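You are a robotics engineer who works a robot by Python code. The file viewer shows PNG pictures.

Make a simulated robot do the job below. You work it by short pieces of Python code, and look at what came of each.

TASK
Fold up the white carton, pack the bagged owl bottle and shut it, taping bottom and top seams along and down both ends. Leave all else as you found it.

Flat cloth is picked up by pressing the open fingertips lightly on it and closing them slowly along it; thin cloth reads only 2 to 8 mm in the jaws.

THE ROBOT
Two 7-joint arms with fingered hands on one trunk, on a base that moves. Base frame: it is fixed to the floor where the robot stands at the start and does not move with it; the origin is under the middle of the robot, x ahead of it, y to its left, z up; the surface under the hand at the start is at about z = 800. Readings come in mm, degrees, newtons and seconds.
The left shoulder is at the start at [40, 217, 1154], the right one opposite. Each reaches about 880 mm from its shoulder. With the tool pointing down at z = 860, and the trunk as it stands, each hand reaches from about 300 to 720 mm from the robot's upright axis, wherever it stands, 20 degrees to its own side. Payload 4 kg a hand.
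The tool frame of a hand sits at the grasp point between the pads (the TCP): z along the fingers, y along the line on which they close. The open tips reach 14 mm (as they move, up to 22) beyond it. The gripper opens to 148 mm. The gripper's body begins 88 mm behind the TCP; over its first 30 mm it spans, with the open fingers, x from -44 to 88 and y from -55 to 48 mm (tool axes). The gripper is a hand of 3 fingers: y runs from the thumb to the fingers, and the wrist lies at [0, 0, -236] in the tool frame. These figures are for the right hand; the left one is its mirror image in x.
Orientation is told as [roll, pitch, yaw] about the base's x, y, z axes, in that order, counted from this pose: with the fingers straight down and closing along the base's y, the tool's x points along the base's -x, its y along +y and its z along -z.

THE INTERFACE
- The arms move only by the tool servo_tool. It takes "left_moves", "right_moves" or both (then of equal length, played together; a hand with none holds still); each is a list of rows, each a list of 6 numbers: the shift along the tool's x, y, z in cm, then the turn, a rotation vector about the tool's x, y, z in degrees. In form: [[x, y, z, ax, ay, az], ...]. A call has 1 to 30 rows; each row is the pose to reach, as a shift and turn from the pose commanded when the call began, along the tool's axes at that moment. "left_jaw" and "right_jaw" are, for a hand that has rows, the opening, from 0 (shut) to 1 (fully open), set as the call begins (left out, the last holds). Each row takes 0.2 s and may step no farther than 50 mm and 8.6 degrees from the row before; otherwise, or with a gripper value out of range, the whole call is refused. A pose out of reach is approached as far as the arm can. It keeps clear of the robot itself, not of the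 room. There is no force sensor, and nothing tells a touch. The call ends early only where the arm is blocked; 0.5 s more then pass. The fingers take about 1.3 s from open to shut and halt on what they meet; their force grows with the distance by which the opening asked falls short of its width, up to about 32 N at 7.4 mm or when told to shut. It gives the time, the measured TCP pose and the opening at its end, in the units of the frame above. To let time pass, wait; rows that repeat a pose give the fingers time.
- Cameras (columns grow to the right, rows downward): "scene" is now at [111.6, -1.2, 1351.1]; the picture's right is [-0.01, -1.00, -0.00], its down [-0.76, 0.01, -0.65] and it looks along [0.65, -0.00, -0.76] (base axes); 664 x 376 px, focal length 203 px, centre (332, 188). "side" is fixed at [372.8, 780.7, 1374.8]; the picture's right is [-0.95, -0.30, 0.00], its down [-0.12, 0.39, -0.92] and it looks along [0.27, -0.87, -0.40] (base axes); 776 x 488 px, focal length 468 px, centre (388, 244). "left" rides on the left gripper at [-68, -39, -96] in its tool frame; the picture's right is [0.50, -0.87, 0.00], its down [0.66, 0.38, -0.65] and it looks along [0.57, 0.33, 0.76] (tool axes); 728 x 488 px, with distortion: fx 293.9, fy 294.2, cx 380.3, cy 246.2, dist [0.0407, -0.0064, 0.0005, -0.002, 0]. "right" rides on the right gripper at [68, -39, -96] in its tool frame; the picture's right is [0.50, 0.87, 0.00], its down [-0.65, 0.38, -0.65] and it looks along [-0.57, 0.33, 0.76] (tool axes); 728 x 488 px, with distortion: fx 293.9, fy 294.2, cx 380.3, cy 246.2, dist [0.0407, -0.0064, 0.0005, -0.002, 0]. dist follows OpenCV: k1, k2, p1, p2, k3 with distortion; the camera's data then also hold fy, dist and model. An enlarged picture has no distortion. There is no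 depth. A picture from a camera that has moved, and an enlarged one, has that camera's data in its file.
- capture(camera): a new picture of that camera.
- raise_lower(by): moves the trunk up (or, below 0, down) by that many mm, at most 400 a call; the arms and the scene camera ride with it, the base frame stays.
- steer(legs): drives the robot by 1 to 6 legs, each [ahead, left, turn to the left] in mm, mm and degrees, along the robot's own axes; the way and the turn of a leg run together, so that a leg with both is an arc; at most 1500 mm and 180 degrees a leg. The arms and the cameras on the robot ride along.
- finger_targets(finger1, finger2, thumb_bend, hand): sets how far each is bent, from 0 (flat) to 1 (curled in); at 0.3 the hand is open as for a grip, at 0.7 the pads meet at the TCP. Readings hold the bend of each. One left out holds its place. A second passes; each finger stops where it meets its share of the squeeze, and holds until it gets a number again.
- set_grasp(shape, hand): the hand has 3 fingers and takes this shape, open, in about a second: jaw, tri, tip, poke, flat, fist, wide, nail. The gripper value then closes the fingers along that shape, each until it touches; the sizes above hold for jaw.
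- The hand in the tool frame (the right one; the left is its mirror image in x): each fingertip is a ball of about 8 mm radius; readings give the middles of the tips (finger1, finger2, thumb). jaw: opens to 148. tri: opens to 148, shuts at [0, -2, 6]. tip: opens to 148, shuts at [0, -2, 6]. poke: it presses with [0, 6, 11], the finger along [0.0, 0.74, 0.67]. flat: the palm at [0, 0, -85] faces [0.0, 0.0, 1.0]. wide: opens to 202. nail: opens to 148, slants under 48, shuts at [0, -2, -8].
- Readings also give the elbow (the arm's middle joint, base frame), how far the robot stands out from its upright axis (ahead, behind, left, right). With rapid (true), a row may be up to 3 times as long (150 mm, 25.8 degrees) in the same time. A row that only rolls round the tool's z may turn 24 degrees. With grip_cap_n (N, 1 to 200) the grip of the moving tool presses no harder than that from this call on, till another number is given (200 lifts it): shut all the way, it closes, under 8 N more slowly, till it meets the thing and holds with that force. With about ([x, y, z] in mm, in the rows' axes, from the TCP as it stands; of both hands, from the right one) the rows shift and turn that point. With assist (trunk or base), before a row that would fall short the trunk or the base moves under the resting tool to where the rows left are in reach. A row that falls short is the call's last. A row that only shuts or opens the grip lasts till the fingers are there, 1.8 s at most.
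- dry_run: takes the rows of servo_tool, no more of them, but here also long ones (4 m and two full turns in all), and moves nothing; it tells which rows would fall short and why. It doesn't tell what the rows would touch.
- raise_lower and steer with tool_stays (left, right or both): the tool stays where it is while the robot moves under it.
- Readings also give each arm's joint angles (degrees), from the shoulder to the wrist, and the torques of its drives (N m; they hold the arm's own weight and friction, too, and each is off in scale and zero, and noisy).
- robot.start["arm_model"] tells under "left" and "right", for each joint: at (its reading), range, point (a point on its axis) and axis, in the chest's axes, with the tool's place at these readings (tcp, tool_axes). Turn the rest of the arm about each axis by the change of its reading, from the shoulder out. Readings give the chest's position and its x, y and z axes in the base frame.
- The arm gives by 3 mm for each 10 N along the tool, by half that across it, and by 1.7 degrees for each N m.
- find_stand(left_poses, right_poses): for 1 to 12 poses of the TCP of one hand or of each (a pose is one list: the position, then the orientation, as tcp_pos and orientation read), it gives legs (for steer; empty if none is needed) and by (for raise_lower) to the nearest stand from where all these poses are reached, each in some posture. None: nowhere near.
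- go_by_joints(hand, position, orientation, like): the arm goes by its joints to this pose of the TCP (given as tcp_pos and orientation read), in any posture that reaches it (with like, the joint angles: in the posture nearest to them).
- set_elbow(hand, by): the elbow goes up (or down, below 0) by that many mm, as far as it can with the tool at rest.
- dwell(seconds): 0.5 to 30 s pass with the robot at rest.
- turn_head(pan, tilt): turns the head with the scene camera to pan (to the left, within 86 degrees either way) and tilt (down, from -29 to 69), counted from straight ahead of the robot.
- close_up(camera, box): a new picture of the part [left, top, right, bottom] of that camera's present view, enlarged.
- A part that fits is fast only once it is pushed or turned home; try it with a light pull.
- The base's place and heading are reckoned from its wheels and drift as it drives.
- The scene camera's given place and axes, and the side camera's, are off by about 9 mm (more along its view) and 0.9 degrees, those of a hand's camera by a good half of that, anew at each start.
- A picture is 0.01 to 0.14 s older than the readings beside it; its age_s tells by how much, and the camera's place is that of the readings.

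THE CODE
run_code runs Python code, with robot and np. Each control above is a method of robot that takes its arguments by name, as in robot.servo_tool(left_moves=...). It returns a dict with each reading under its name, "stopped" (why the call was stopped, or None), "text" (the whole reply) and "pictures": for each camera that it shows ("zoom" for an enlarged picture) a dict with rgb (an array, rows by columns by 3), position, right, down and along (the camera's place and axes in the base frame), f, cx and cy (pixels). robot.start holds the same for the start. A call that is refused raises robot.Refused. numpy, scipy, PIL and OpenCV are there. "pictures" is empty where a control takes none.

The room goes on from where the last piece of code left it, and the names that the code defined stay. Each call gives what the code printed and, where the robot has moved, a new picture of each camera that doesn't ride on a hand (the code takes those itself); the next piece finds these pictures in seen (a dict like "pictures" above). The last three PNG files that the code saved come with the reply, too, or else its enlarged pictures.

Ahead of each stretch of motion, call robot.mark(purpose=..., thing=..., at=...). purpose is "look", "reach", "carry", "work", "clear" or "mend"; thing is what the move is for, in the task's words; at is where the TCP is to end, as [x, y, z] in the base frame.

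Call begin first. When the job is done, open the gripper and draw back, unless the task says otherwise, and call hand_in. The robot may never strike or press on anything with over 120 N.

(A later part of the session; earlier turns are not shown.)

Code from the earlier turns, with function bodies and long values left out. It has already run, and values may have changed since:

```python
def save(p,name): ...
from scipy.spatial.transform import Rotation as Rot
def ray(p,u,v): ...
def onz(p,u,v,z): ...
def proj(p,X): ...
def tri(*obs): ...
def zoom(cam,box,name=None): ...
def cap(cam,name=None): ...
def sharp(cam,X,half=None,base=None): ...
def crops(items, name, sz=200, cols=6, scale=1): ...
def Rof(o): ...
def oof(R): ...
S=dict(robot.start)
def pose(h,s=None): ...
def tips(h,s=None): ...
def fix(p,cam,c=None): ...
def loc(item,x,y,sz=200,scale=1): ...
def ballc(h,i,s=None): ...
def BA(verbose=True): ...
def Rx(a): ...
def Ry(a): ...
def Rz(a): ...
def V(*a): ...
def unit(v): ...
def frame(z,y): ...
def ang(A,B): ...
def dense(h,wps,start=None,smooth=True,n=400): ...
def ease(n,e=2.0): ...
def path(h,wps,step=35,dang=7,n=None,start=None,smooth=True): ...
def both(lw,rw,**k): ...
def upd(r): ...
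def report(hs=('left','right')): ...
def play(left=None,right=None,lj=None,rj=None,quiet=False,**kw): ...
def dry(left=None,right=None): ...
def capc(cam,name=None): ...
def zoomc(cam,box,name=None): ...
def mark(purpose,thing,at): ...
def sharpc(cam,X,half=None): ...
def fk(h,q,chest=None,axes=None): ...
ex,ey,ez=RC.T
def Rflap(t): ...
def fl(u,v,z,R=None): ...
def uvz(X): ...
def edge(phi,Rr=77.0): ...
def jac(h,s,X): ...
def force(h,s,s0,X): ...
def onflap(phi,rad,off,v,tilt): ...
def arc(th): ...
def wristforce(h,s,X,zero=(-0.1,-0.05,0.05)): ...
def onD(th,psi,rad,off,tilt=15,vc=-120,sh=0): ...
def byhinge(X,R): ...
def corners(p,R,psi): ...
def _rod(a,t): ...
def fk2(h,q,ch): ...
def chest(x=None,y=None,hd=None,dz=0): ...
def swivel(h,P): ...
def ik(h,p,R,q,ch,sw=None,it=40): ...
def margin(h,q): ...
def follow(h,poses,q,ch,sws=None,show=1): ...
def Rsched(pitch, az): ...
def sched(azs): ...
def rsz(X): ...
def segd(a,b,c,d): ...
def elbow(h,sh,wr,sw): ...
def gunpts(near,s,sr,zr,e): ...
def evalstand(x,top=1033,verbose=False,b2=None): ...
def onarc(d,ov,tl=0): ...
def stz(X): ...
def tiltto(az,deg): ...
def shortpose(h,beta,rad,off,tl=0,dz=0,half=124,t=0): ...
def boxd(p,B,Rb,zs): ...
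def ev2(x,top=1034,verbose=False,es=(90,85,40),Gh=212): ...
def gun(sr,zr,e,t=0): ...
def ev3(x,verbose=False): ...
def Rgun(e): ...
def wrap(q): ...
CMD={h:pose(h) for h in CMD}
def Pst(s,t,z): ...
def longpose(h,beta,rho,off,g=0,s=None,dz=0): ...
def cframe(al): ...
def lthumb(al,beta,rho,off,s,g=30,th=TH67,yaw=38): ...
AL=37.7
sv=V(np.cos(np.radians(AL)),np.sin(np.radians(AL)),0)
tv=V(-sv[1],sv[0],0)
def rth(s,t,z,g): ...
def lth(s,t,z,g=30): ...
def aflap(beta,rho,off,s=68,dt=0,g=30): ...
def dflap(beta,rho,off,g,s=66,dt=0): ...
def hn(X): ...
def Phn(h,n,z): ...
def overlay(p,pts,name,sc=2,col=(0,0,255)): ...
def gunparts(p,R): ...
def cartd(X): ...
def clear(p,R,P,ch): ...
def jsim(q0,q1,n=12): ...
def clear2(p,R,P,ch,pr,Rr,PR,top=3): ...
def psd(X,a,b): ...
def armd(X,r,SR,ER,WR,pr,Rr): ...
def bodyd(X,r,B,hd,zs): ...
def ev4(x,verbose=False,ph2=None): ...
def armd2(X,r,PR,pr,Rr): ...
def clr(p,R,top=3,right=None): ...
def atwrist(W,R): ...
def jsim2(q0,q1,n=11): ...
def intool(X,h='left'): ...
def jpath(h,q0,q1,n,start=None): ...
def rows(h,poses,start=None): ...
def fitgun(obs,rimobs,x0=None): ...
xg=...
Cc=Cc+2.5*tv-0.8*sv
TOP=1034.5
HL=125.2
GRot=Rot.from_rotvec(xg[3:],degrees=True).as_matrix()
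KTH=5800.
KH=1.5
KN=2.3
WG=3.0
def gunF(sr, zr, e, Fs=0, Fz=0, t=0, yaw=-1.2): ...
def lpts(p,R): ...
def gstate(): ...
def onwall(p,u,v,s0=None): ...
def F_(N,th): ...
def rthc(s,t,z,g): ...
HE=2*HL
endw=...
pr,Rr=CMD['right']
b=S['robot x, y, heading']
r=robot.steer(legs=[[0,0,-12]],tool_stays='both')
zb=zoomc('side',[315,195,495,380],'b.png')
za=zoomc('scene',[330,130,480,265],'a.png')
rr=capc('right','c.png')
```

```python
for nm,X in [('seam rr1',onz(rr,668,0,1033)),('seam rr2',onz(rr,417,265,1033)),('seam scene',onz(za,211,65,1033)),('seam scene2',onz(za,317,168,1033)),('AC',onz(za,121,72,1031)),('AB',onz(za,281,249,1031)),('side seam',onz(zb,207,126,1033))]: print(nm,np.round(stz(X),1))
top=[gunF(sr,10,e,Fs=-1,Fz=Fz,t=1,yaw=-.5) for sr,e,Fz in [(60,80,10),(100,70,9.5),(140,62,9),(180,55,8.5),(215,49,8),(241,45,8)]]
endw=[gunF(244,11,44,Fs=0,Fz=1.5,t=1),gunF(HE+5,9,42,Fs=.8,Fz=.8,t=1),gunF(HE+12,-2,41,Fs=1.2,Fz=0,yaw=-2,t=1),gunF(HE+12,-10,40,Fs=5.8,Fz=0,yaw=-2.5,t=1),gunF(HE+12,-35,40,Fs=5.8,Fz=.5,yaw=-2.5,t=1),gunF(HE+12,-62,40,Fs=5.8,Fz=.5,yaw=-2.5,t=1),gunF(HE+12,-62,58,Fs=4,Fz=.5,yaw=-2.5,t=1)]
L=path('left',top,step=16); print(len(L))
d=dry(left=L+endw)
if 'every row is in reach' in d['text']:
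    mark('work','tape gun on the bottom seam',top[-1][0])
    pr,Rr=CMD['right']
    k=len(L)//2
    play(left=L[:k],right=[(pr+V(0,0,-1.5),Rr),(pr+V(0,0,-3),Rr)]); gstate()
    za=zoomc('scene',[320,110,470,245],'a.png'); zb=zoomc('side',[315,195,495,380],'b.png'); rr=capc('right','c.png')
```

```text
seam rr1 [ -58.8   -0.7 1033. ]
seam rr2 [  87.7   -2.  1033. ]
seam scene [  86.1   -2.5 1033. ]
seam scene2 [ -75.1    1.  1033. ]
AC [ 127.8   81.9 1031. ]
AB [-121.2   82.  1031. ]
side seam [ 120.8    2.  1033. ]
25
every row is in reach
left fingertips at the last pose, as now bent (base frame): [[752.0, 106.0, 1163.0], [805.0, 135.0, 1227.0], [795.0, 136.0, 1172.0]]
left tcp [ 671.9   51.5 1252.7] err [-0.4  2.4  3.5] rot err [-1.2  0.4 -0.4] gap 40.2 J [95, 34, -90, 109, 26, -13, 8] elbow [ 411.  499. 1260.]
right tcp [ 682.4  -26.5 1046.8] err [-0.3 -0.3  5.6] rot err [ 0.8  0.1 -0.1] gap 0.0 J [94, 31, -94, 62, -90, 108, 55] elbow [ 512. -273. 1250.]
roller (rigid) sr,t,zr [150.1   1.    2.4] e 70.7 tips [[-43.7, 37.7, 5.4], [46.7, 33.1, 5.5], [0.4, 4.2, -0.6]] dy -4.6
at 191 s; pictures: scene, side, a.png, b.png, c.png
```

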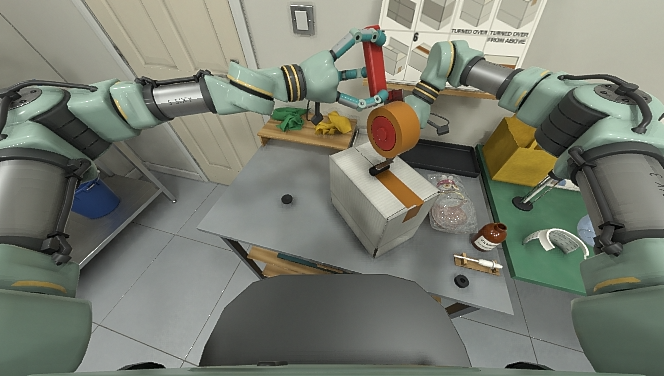

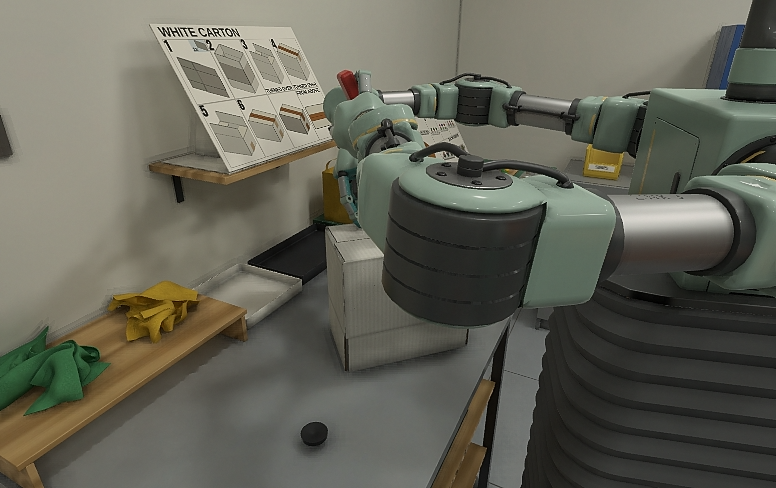

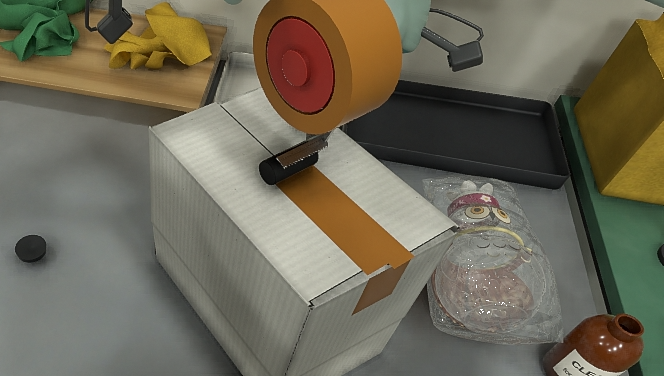

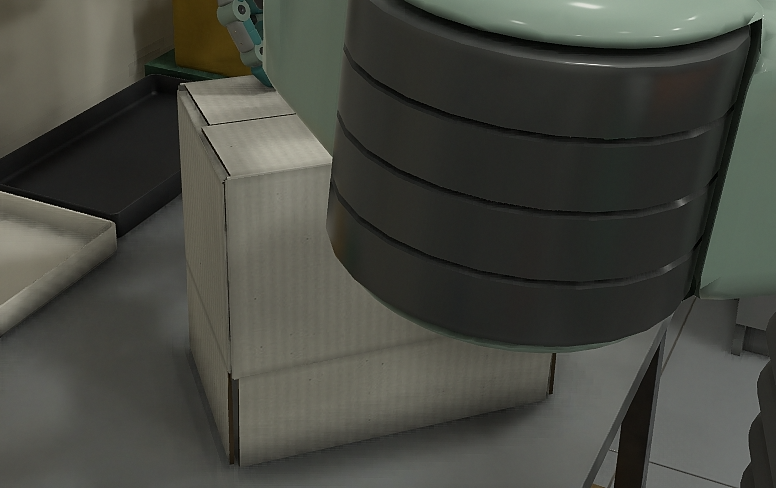

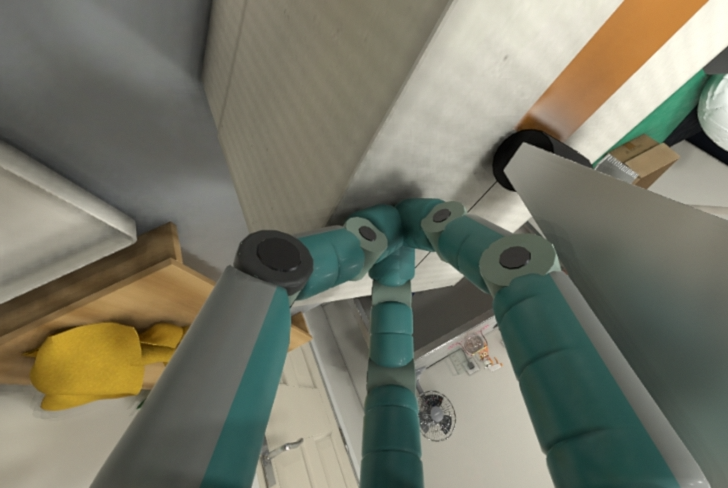

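```python
top2=[gunF(sr,10,e,Fs=-1,Fz=Fz,t=-.5,yaw=-.5) for sr,e,Fz in [(180,55,8.5),(212,49,8),(236,45,8)]]
L2=path('left',top2,step=15); print(len(L2))
play(left=L2); gstate()
za=zoomc('scene',[320,100,470,235],'a.png'); zb=zoomc('side',[280,170,440,330],'b.png'); rr=capc('right','c.png')
```

```text
14
left tcp [ 811.2  154.6 1216.1] err [-1.9 -0.8  6.2] rot err [-1.1  0.7 -0.6] gap 40.6 J [98, 28, -108, 67, 19, 35, 11] elbow [ 431.  465. 1268.]
roller (rigid) sr,t,zr [265.2  -0.3  -7.5] e 54.3 tips [[-42.2, 40.2, 4.2], [45.8, 31.5, 5.0], [0.4, 4.2, -0.6]] dy -8.7
at 194 s; pictures: scene, side, a.png, b.png, c.png
```

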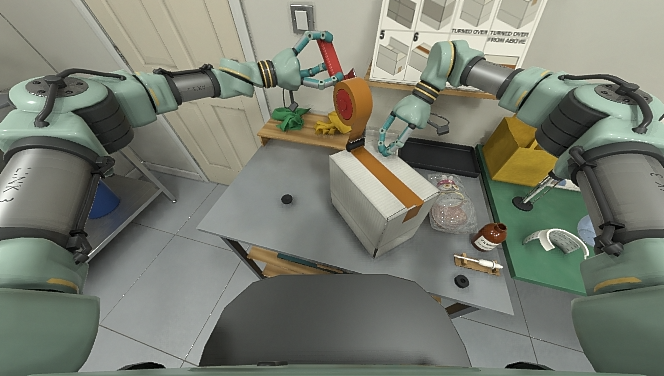

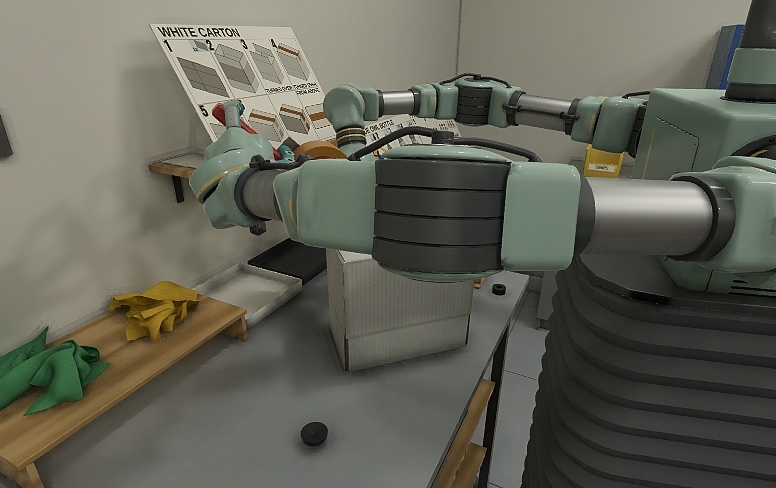

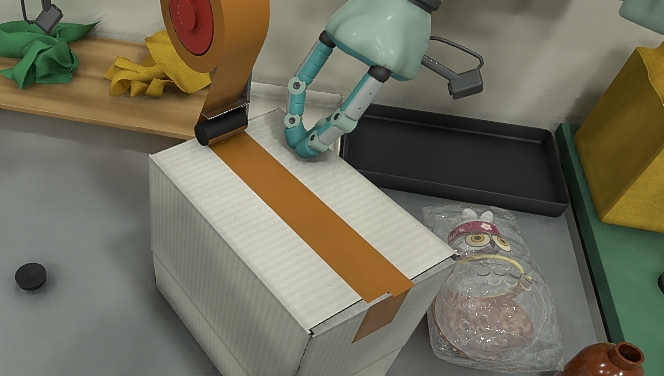

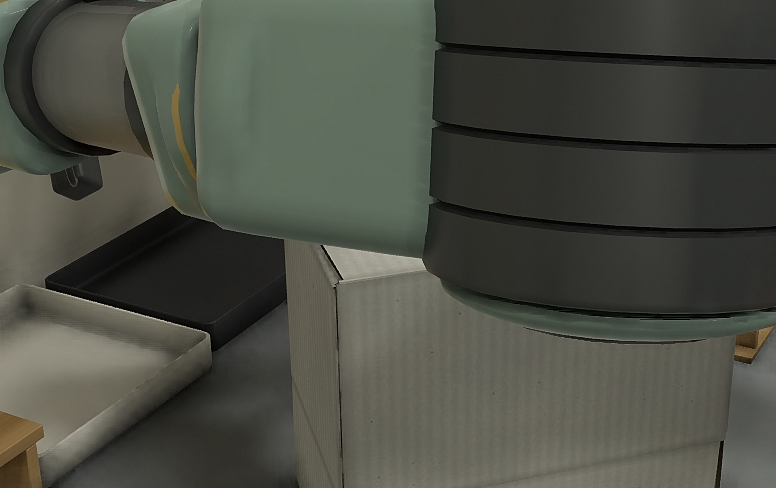

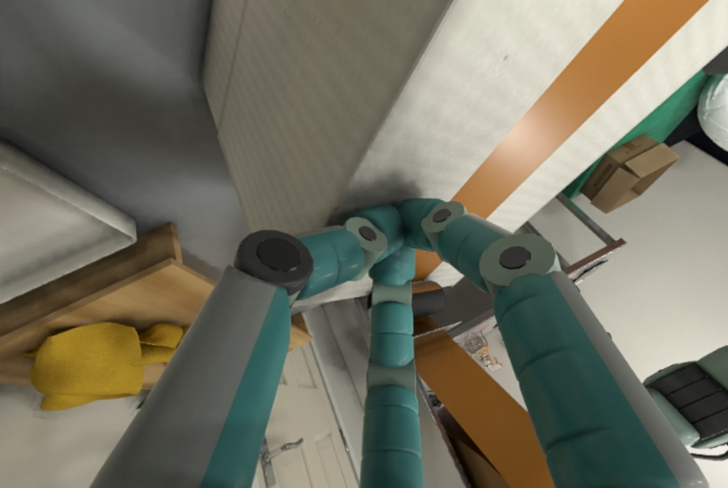

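```python
za=zoomc('scene',[335,95,395,175],'a.png'); l5=capc('left','b.png')
print(za['rgb'].shape)
```

```text
(376, 664, 3)
at 194 s; pictures: a.png, b.png
```

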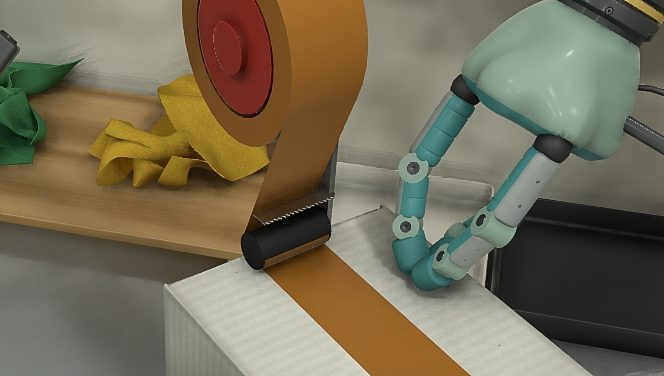

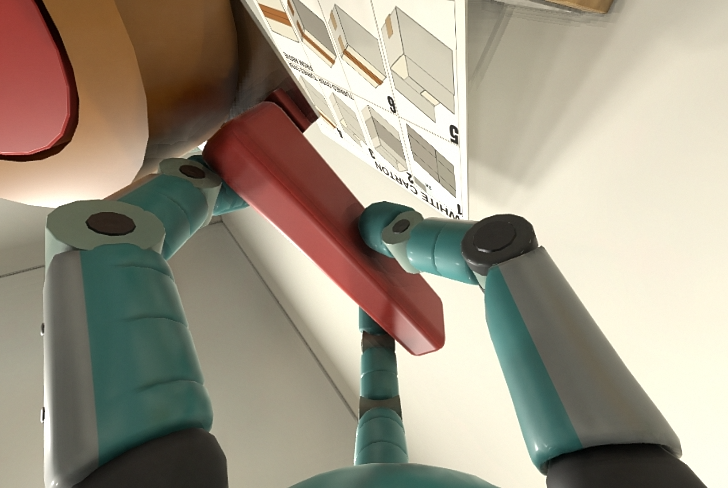

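```python
x=fitgun([(za,'roller',252,251,1),(za,'hub',226,48,1),(l5,'pc',318,117,1),(l5,'b1',417,353,.7)],[(za,184,40),(za,240,146),(za,291,70),(l5,80,205),(l5,143,60)],x0=xg)
p,R=pose('left'); print('roller',np.round(stz(p+R@x[:3])+V(HL,0,-TOP),1), np.round(stz(onz(za,252,251,1044))+V(HL,0,0),1))
for uv in [(166,285),(381,207),(240,259)]: print(np.round(stz(onz(za,*uv,1032))+V(HL,0,0),1))
```

```text
[-225.3    7.7   20.3    2.4    4.1   -4.4] [ 0.1  0.8  0.1 -0.6 -0.8 -1.2 -0.   0.3  0.8  1.3  0.9 -0.4  1.4  0.5
  0.4  0.8  0.7  0.6  1.5  0.4]
roller [240.8   1.7   9.1] [ 240.3   27.1 1044. ]
[ 252.8   81.4 1032. ]
[ 245.5  -80.4 1032. ]
[ 249.8   29.  1032. ]
at 194 s; pictures: none, as the robot has not moved
```

```python
Sw1=dict(S)
w=[gunF(243,10,44,Fs=0,Fz=2.5,t=-1.5),gunF(HE+4,7,42,Fs=1,Fz=1,t=-1.5),gunF(HE+12,-4,40,Fs=1.8,Fz=0,yaw=-2,t=-1.5),gunF(HE+12,-13,39,Fs=6,Fz=0,yaw=-2.5,t=-1.5)]
L=path('left',w,step=8,dang=2.6,smooth=False); print(len(L))
mark('work','tape gun down the far end',gunF(HE+12,-62,39,Fs=6)[0])
play(left=L); gstate()
za=zoomc('scene',[335,95,395,175],'a.png'); l5=capc('left','b.png'); zb=zoomc('side',[270,170,430,330],'c.png')
```

```text
14
left tcp [ 843.7  168.1 1171.7] err [-1.  -0.9  3. ] rot err [-0.6 -0.2  0. ] gap 39.0 J [92, 21, -113, 48, 20, 53, 29] elbow [ 452.  426. 1232.]
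roller (rigid) sr,t,zr [225.3  -2.8  26.7] e 26.6 tips [[-45.1, 32.1, 5.5], [42.7, 37.2, 3.4], [0.2, 1.7, 1.2]] dy 5.1
at 198 s; pictures: scene, side, a.png, b.png, c.png
```

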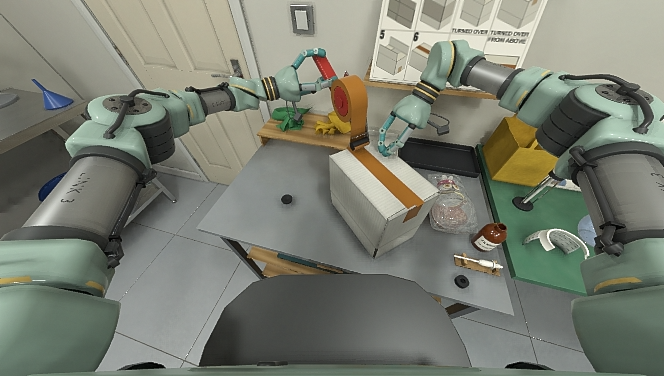

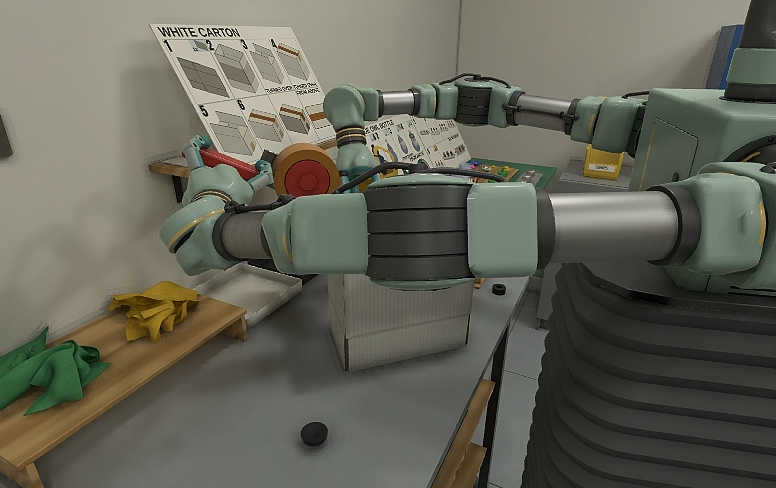

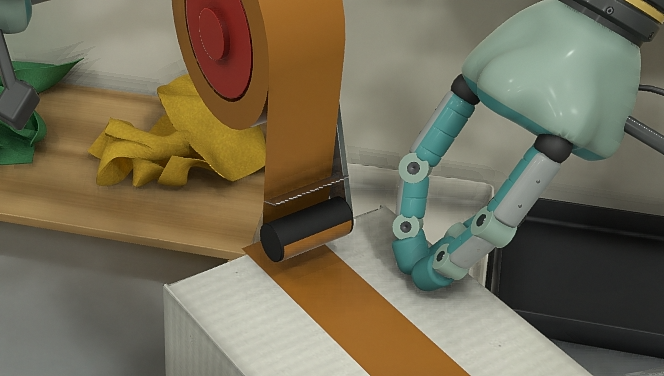

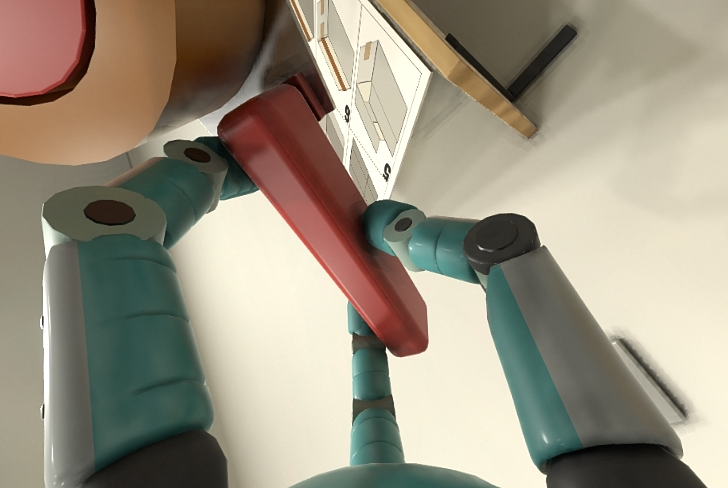

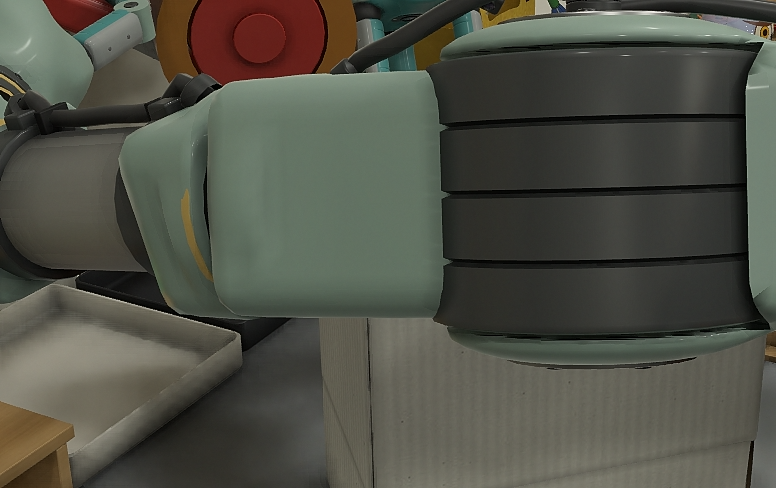

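```python
CMD['left']=(CMD['left'][0]+V(-1,-.9,3),Rot.from_rotvec([-.6,-.2,0],degrees=True).as_matrix()@CMD['left'][1])
w=[gunF(250,17,33,t=-.5),gunF(HE+14,3,37,t=-.5,yaw=-2),gunF(HE+13,-22,39,yaw=-2.5,t=-.5),gunF(HE+12,-24,39,Fs=2,yaw=-2.5,t=-.5),gunF(HE+12,-25,39,Fs=6,yaw=-2.5,t=-.5)]
L=path('left',w,step=9,dang=3,smooth=False); print(len(L))
mark('mend','tape gun down the far end',w[-1][0])
play(left=L); gstate()
za=zoomc('scene',[335,95,395,175],'a.png'); l5=capc('left','b.png'); zb=zoomc('side',[270,170,430,330],'c.png')
```

```text
11
left tcp [ 847.2  172.5 1159.7] err [3.1 2.7 3. ] rot err [ 0.2 -0.2 -0.2] gap 38.2 J [91, 20, -112, 45, 18, 55, 29] elbow [ 453.  421. 1223.]
roller (rigid) sr,t,zr [231.7   0.4  13.1] e 27.1 tips [[-43.6, 32.4, 4.4], [44.4, 36.5, 5.0], [0.2, 1.7, 1.2]] dy 4.1
at 201 s; pictures: scene, side, a.png, b.png, c.png
```

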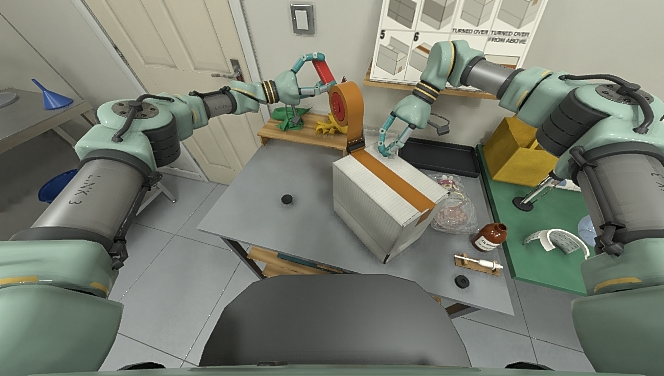

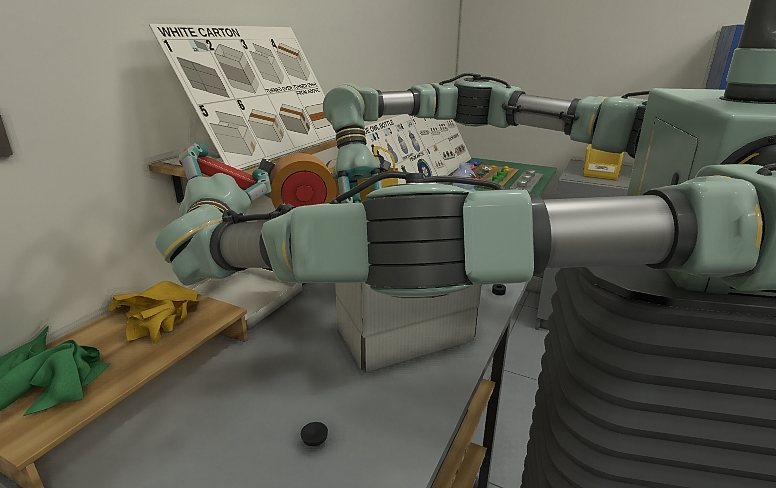

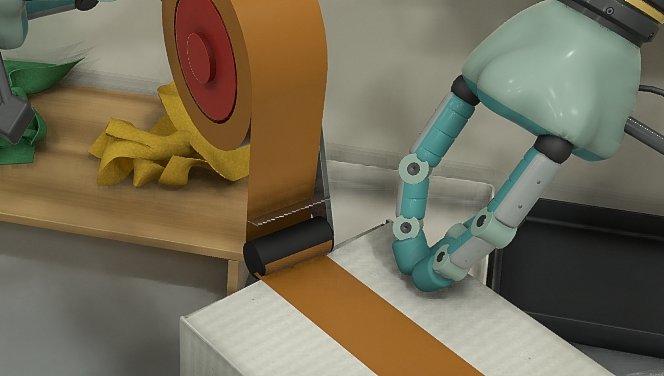

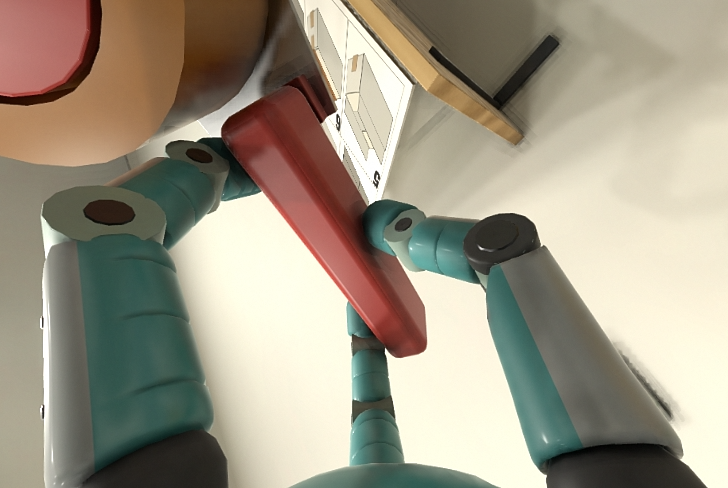

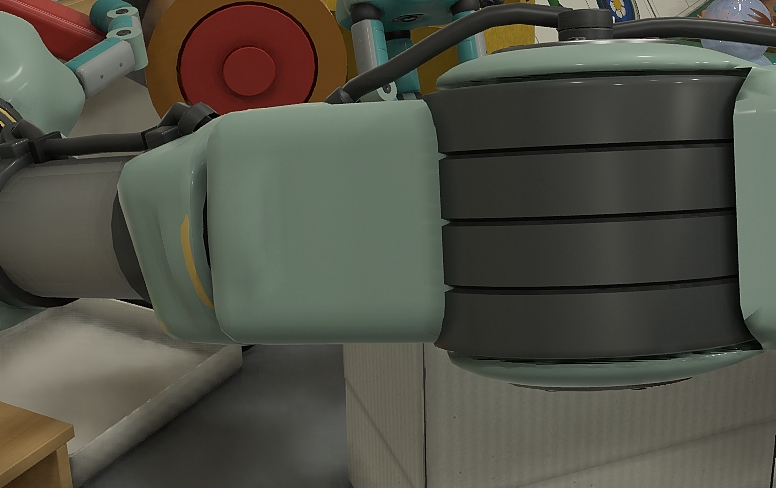

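```python
zs=zoomc('scene',[320,130,460,275],'a.png'); rr=capc('right','b.png')
for uv in [(181,318),(390,221),(255,281)]: print(np.round(stz(onz(za,*uv,1032)),1))
print('roller',np.round(stz(onz(za,253,259,1045)),1))
report(['right']); print([np.round(stz(x),1) for x in tips('right')],S['right_joint torques'])
```

```text
[  98.2   89.1 1032. ]
[ 106.   -75.4 1032. ]
[ 102.8   33.2 1032. ]
roller [ 108.   32. 1045.]
right tcp [ 682.   -25.8 1046.7] err [-0.7  0.4  5.5] rot err [ 0.8  0.3 -0.2] gap 0.0 J [94, 31, -94, 62, -90, 108, 56] elbow [ 510. -268. 1251.]
[array([  44.7,  -52. , 1044.5]), array([  55.2,  -53. , 1044.4]), array([  50.3,  -59.5, 1043.7])] [17.27, -0.61, 4.27, -0.56, -0.43, -0.78, 0.11]
at 201 s; pictures: a.png, b.png
```

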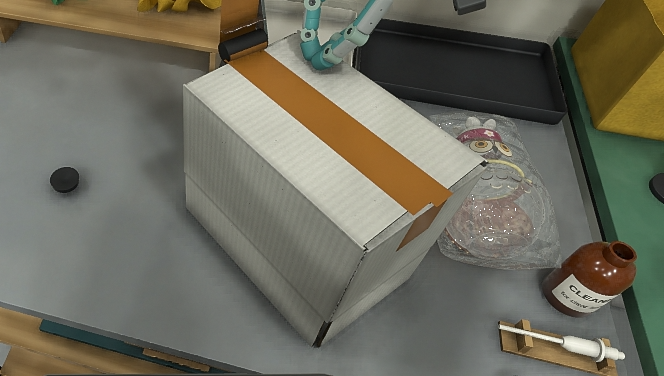

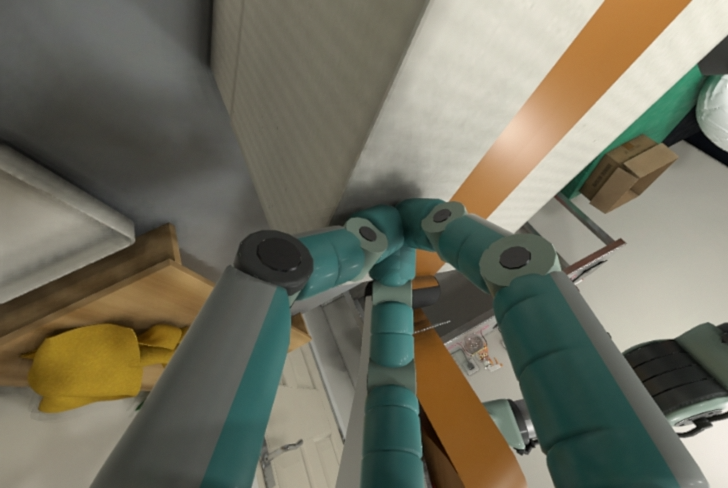

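```python
cs=dict(AC=onz(zs,184,86,1031),AB=onz(zs,364,249,1031),BD=onz(zs,486,163,1031),CD=onz(za,390,221,1032))
for k,v in cs.items(): print(k,np.round(stz(v),1))
Sr2=dict(S)
pr,Rr=CMD['right']
mark('mend','white carton held down',pr+V(0,0,-12))
play(right=path('right',[(pr-6*tv+V(0,0,-12),Rr)],n=4))
print([np.round(stz(x),1) for x in tips('right')],force('right',S,Sr2,tips('right')[2]))
zs=zoomc('scene',[320,130,460,275],'a.png'); rr=capc('right','b.png'); zb=zoomc('side',[320,270,500,385],'c.png')
```

```text
AC [  97.2   89.5 1031. ]
AB [-149.    64.5 1031. ]
BD [-140.9  -97.7 1031. ]
CD [ 106.   -75.4 1032. ]
right tcp [ 684.7  -29.1 1043.8] err [-1.7  1.8 14.6] rot err [ 1.6  0.4 -0.2] gap 0.0 J [94, 30, -95, 60, -89, 109, 53] elbow [ 513. -271. 1248.]
[array([  45.9,  -54.4, 1042.3]), array([  55.7,  -55.4, 1043.3]), array([  49.8,  -64.5, 1043.2])] (array([-2.7,  0.7, 18.2]), [0.28, -0.5, -0.37, -0.27, -0.02, 0.05, -0.08])
at 202 s; pictures: scene, side, a.png, b.png, c.png
```

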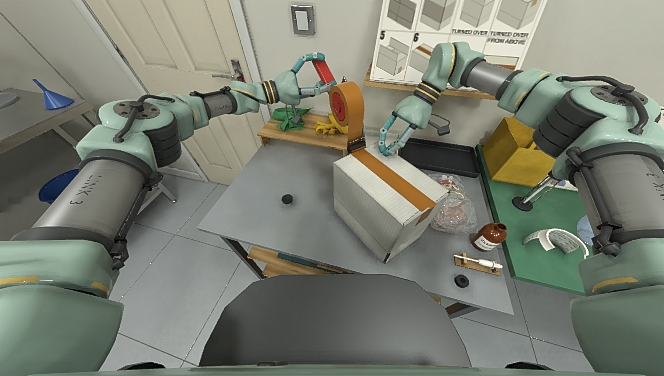

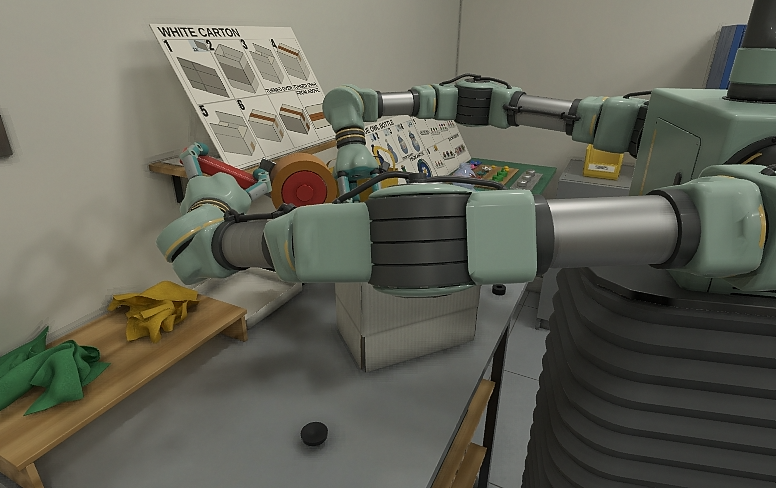

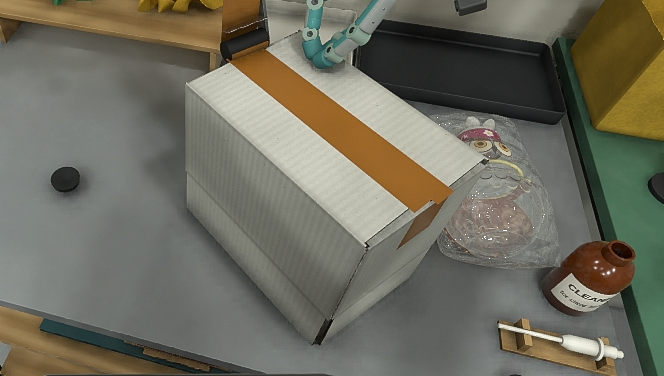

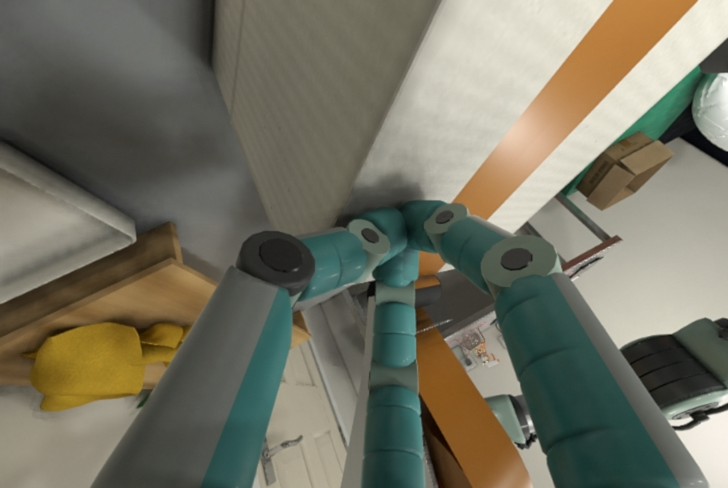

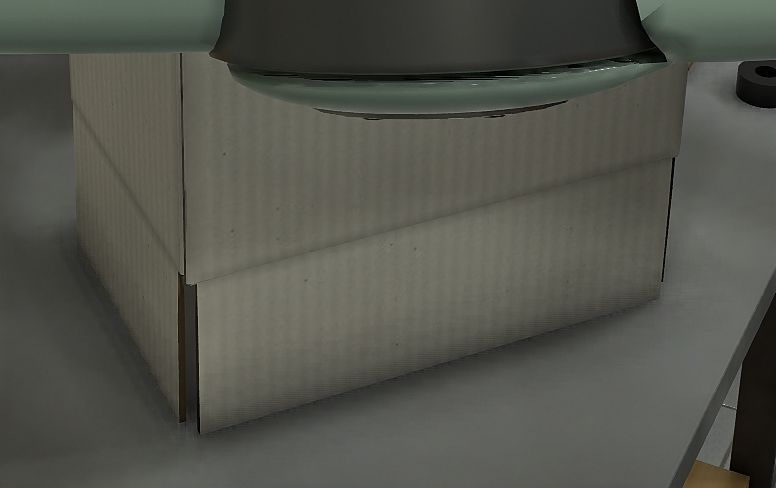

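```python
def setframe(C,al):
    global Cc,AL,sv,tv
    Cc=V(C[0],C[1],0); AL=al; sv=V(np.cos(np.radians(AL)),np.sin(np.radians(AL)),0); tv=V(-sv[1],sv[0],0)
setframe(Pst(-21.7,-7.8,0),AL+5.5); print(Cc,AL)
CMD['left']=(CMD['left'][0]+V(1.5,1.5,1.5),CMD['left'][1])
gstate()
w=[gunF(HE+11,8,32,t=0,yaw=-2.4),gunF(HE+14,-6,36,t=0,yaw=-2.4),gunF(HE+13,-24,38,yaw=-2.4),gunF(HE+12,-26,38,Fs=2,yaw=-2.4),gunF(HE+12,-27,38,Fs=6,yaw=-2.4)]
L=path('left',w,step=9,dang=3,smooth=False); print(len(L))
w2=[gunF(HE+12,-63,38,Fs=6,Fz=.3,yaw=-2.4)]
d=dry(left=L+w2)
if 'every row is in reach' in d['text']:
    mark('work','tape gun down the far end',w[-1][0])
    play(left=L); gstate(); report(['right'])
    za=zoomc('scene',[335,95,395,175],'a.png'); l5=capc('left','b.png'); zb=zoomc('side',[270,170,430,330],'c.png')
```

```text
[592.8 -27.1   0. ] 43.2
roller (rigid) sr,t,zr [252.6  -3.8  12.4] e 27.5 tips [[-43.6, 32.4, 4.4], [43.9, 37.9, 3.9], [0.2, 1.7, 1.2]] dy 5.5
11
every row is in reach
left fingertips at the last pose, as now bent (base frame): [[773.0, 138.0, 1127.0], [836.0, 184.0, 1168.0], [814.0, 171.0, 1117.0]]
left tcp [ 816.8  182.6 1157.9] err [1.8 7.8 6. ] rot err [ 0.1 -0.4  0.7] gap 33.2 J [90, 30, -106, 67, 29, 34, 24] elbow [ 424.  473. 1224.]
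roller (rigid) sr,t,zr [235.2   1.7  14.1] e 26.2 tips [[-37.8, 31.2, 5.5], [52.2, 40.4, 2.9], [0.2, 1.7, 1.2]] dy 9.2
right tcp [ 685.1  -29.3 1043.7] err [-1.3  1.6 14.5] rot err [ 1.5  0.5 -0.2] gap 0.0 J [93, 30, -94, 60, -90, 110, 53] elbow [ 513. -271. 1249.]
at 205 s; pictures: scene, side, a.png, b.png, c.png
```

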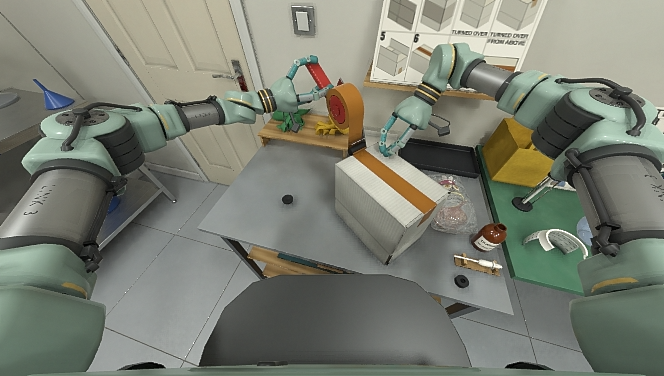

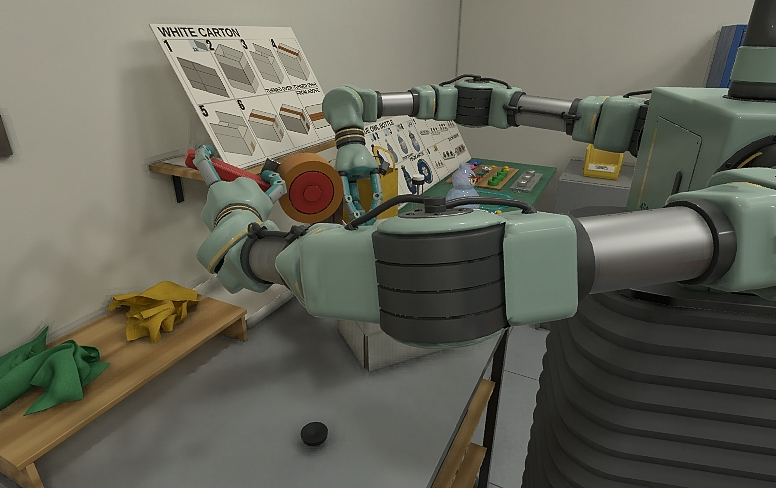

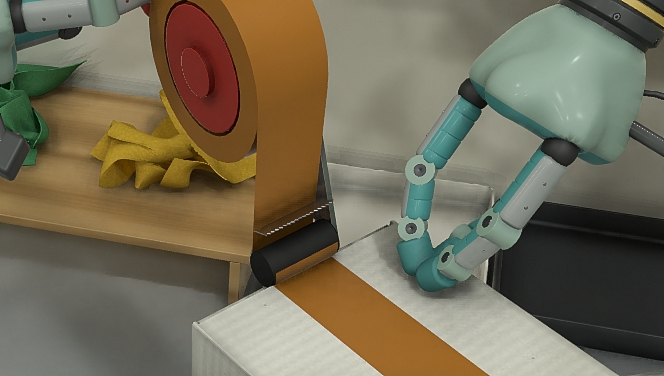

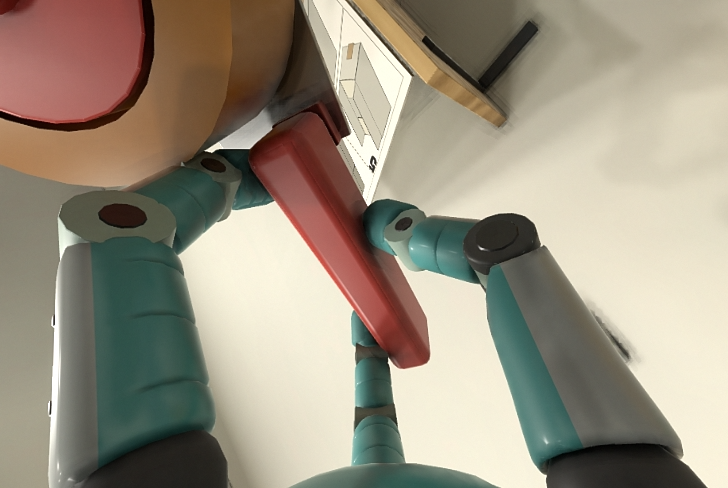

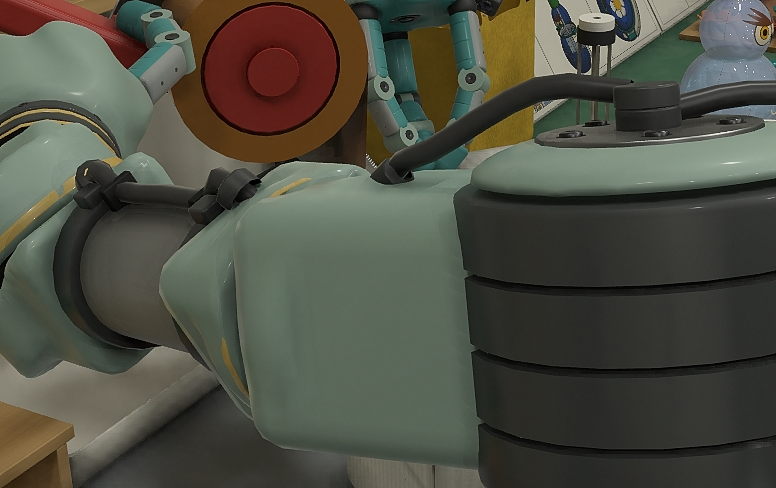

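```python
x=fitgun([(za,'roller',263,268,1),(za,'hub',194,70,1),(l5,'pc',350,134,1),(l5,'b1',405,366,.7)],[(za,152,30),(za,225,162),(za,258,90),(l5,110,187),(l5,231,60)],x0=xg)
p,R=pose('left'); print('roller',np.round(stz(p+R@x[:3])+V(HL,0,-TOP),1))
p0,R0_=CMD['left']; h_=(R0_@GRot)[:,0]
w=[(p0+16*h_,R0_),gunF(HE+24,0,33,yaw=-2.4),gunF(HE+32,-30,37,yaw=-2.4)]
L=path('left',w,step=10,dang=3); print(len(L))
d=dry(left=L)
if 'every row is in reach' in d['text']:
    mark('mend','tape gun down the far end',w[-1][0])
    play(left=L); gstate()
    za=zoomc('scene',[320,105,400,185],'a.png'); l5=capc('left','b.png'); zb=zoomc('side',[250,150,410,310],'c.png')
```

```text
[-210.2  -34.6   20.2   -0.7    3.8    6.6] [-0.3  0.2 -0.4 -0.3 -0.8 -0.7 -0.2 -0.1  0.3  0.5  0.4 -0.5  0.6  0.3
  0.3  0.8  0.7  3.   1.7  0.3]
roller [252.1  -0.7   7.6]
8
every row is in reach
left fingertips at the last pose, as now bent (base frame): [[798.0, 161.0, 1154.0], [855.0, 204.0, 1209.0], [834.0, 191.0, 1149.0]]
left tcp [ 832.7  192.7 1149.1] err [-3.  -2.6  0.9] rot err [-0.2  0.3 -0.4] gap 35.4 J [90, 27, -108, 57, 21, 42, 20] elbow [ 436.  461. 1219.]
roller (rigid) sr,t,zr [271.    1.6 -21.2] e 34.3 tips [[-39.8, 32.0, 5.0], [51.8, 37.5, 4.1], [0.2, 1.7, 1.2]] dy 5.5
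at 207 s; pictures: scene, side, a.png, b.png, c.png
```

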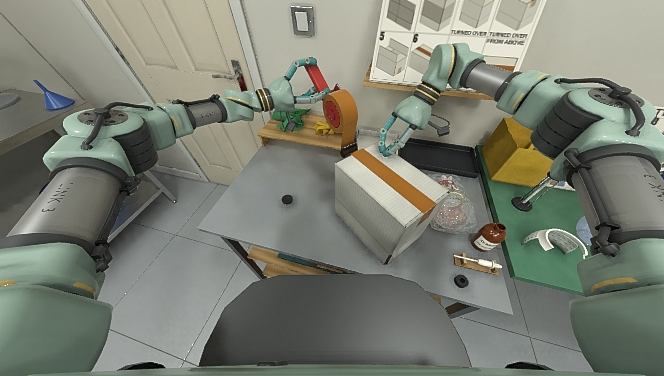

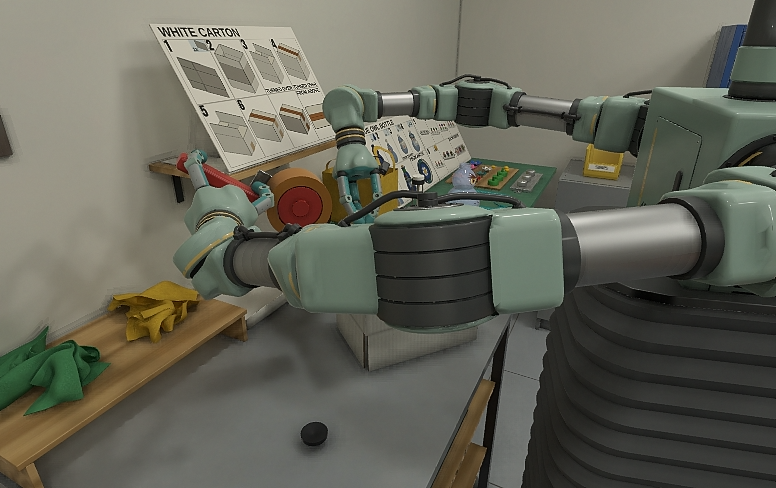

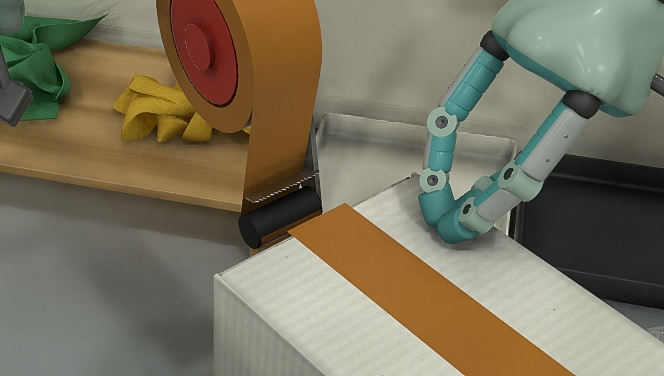

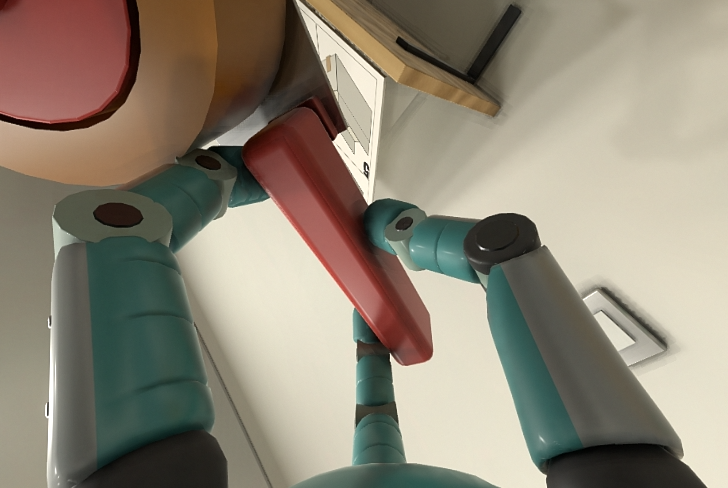

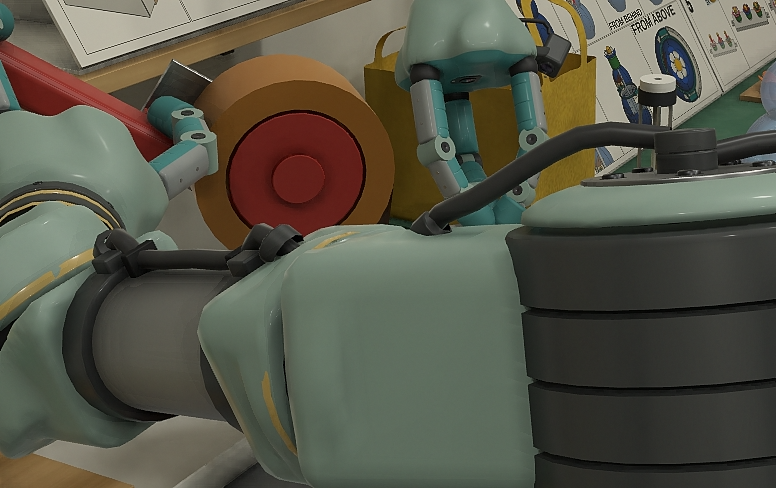

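```python
x=fitgun([(za,'roller',249,231,1),(za,'hub',196,47,1),(zb,'hub',299,179,1),(l5,'pc',346,127,1),(l5,'b1',407,364,.7)],[(za,157,20),(za,225,133),(za,256,70),(l5,100,186),(l5,218,60),(zb,300,82),(zb,195,180),(zb,393,170)],x0=xg)
p,R=pose('left'); print('roller',np.round(stz(p+R@x[:3])+V(HL,0,-TOP),1))
Rg=R@Rot.from_rotvec(x[3:],degrees=True).as_matrix(); print('e',np.degrees(np.arctan2(Rg[2,0],Rg[:,0]@sv)),'axis',Rg[:,2]@sv,Rg[:,2]@tv,Rg[2,2])
for uv in [(215,277),(414,174),(289,233),(345,204)]: print(np.round(stz(onz(za,*uv,1032))+V(HL,0,0),1))
```

```text
[-212.4  -33.    21.6    0.     4.3    5.4] [-0.4  0.1 -0.5 -0.4 -0.9 -0.9 -0.3 -0.2  0.1  0.4  0.6  0.6  0.6  0.5
 -0.4  1.2  0.3  0.7  0.4  0.6  1.3  0.4  1.1  2.7  0.8  0.4]
roller [285.8  -2.2 -25.1]
e 37.03548434241224 axis -0.08228964437087426 -0.9956746355355942 0.043132755307041595
[ 246.7   82.6 1032. ]
[ 246.6  -82.1 1032. ]
[ 250.7   21.9 1032. ]
[ 250.9  -24.8 1032. ]
at 207 s; pictures: none, as the robot has not moved
```

```python
GT=x[:3].copy(); GRot=Rot.from_rotvec(x[3:],degrees=True).as_matrix(); E_CAL=37.
CMD['left']=(CMD['left'][0]+V(-2.5,-2,.7),CMD['left'][1])
def gunF(sr,zr,e,Fs=0,Fz=0,t=0,yaw=0):
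    er=np.radians(e); h2=np.array([np.cos(er),np.sin(er)]); n2=np.array([-np.sin(er),np.cos(er)])
    HG=np.linalg.norm(GT[:2]-V(0,17,0)[:2]); HG=np.sqrt(HG**2-32**2)
    r=-HG*h2-32*n2; F=np.array([Fs,Fz]); ec=np.radians(E_CAL)
    M=r[0]*F[1]-r[1]*F[0]+WG*((HG-110)*(np.cos(er)-np.cos(ec))+18*(np.sin(er)-np.sin(ec)))
    G=np.array([sr,zr])-r-(F@h2)/KH*h2-(F@n2)/KN*n2
    e2=er-M/KTH; h2=np.array([np.cos(e2),np.sin(e2)]); n2=np.array([-np.sin(e2),np.cos(e2)]); ro=G-HG*h2-32*n2
    R=Rz(yaw)@Rgun(np.degrees(e2))@GRot.T
    return (Cc+(ro[0]-HL)*sv+t*tv+(TOP+ro[1])*ez-R@GT,R)
WALL=249+12
w=[gunF(WALL+8,-27,37,t=-1.5),gunF(WALL,-28,37,Fs=1.5,t=-1.5),gunF(WALL,-29,37,Fs=6.3,t=-1.5)]
L=path('left',w,step=8,dang=2.5,smooth=False); print(len(L))
mark('work','tape gun down the far end',w[-1][0])
Sw1=dict(S)
play(left=L); gstate(); print(force('left',S,Sw1,pose('left')[0]+pose('left')[1]@GT))
za=zoomc('scene',[320,105,400,185],'a.png'); l5=capc('left','b.png'); zb=zoomc('side',[250,150,410,310],'c.png')
```

```text
9
left tcp [ 806.7  180.3 1142.5] err [ 2.6  3.2 -0.5] rot err [ 1.2 -1.   0. ] gap 34.8 J [89, 33, -103, 75, 32, 22, 24] elbow [ 414.  489. 1217.]
roller (rigid) sr,t,zr [240.6  -0.7  -7.4] e 28.9 tips [[-41.9, 26.5, 5.0], [45.1, 42.8, 3.0], [-0.1, -2.2, 2.9]] dy 16.3
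(array([5.4, 4.7, 0.7]), [-0.14, 0.68, 1.6, 0.9, -0.18, -0.19, 0.03])
at 209 s; pictures: scene, side, a.png, b.png, c.png
```

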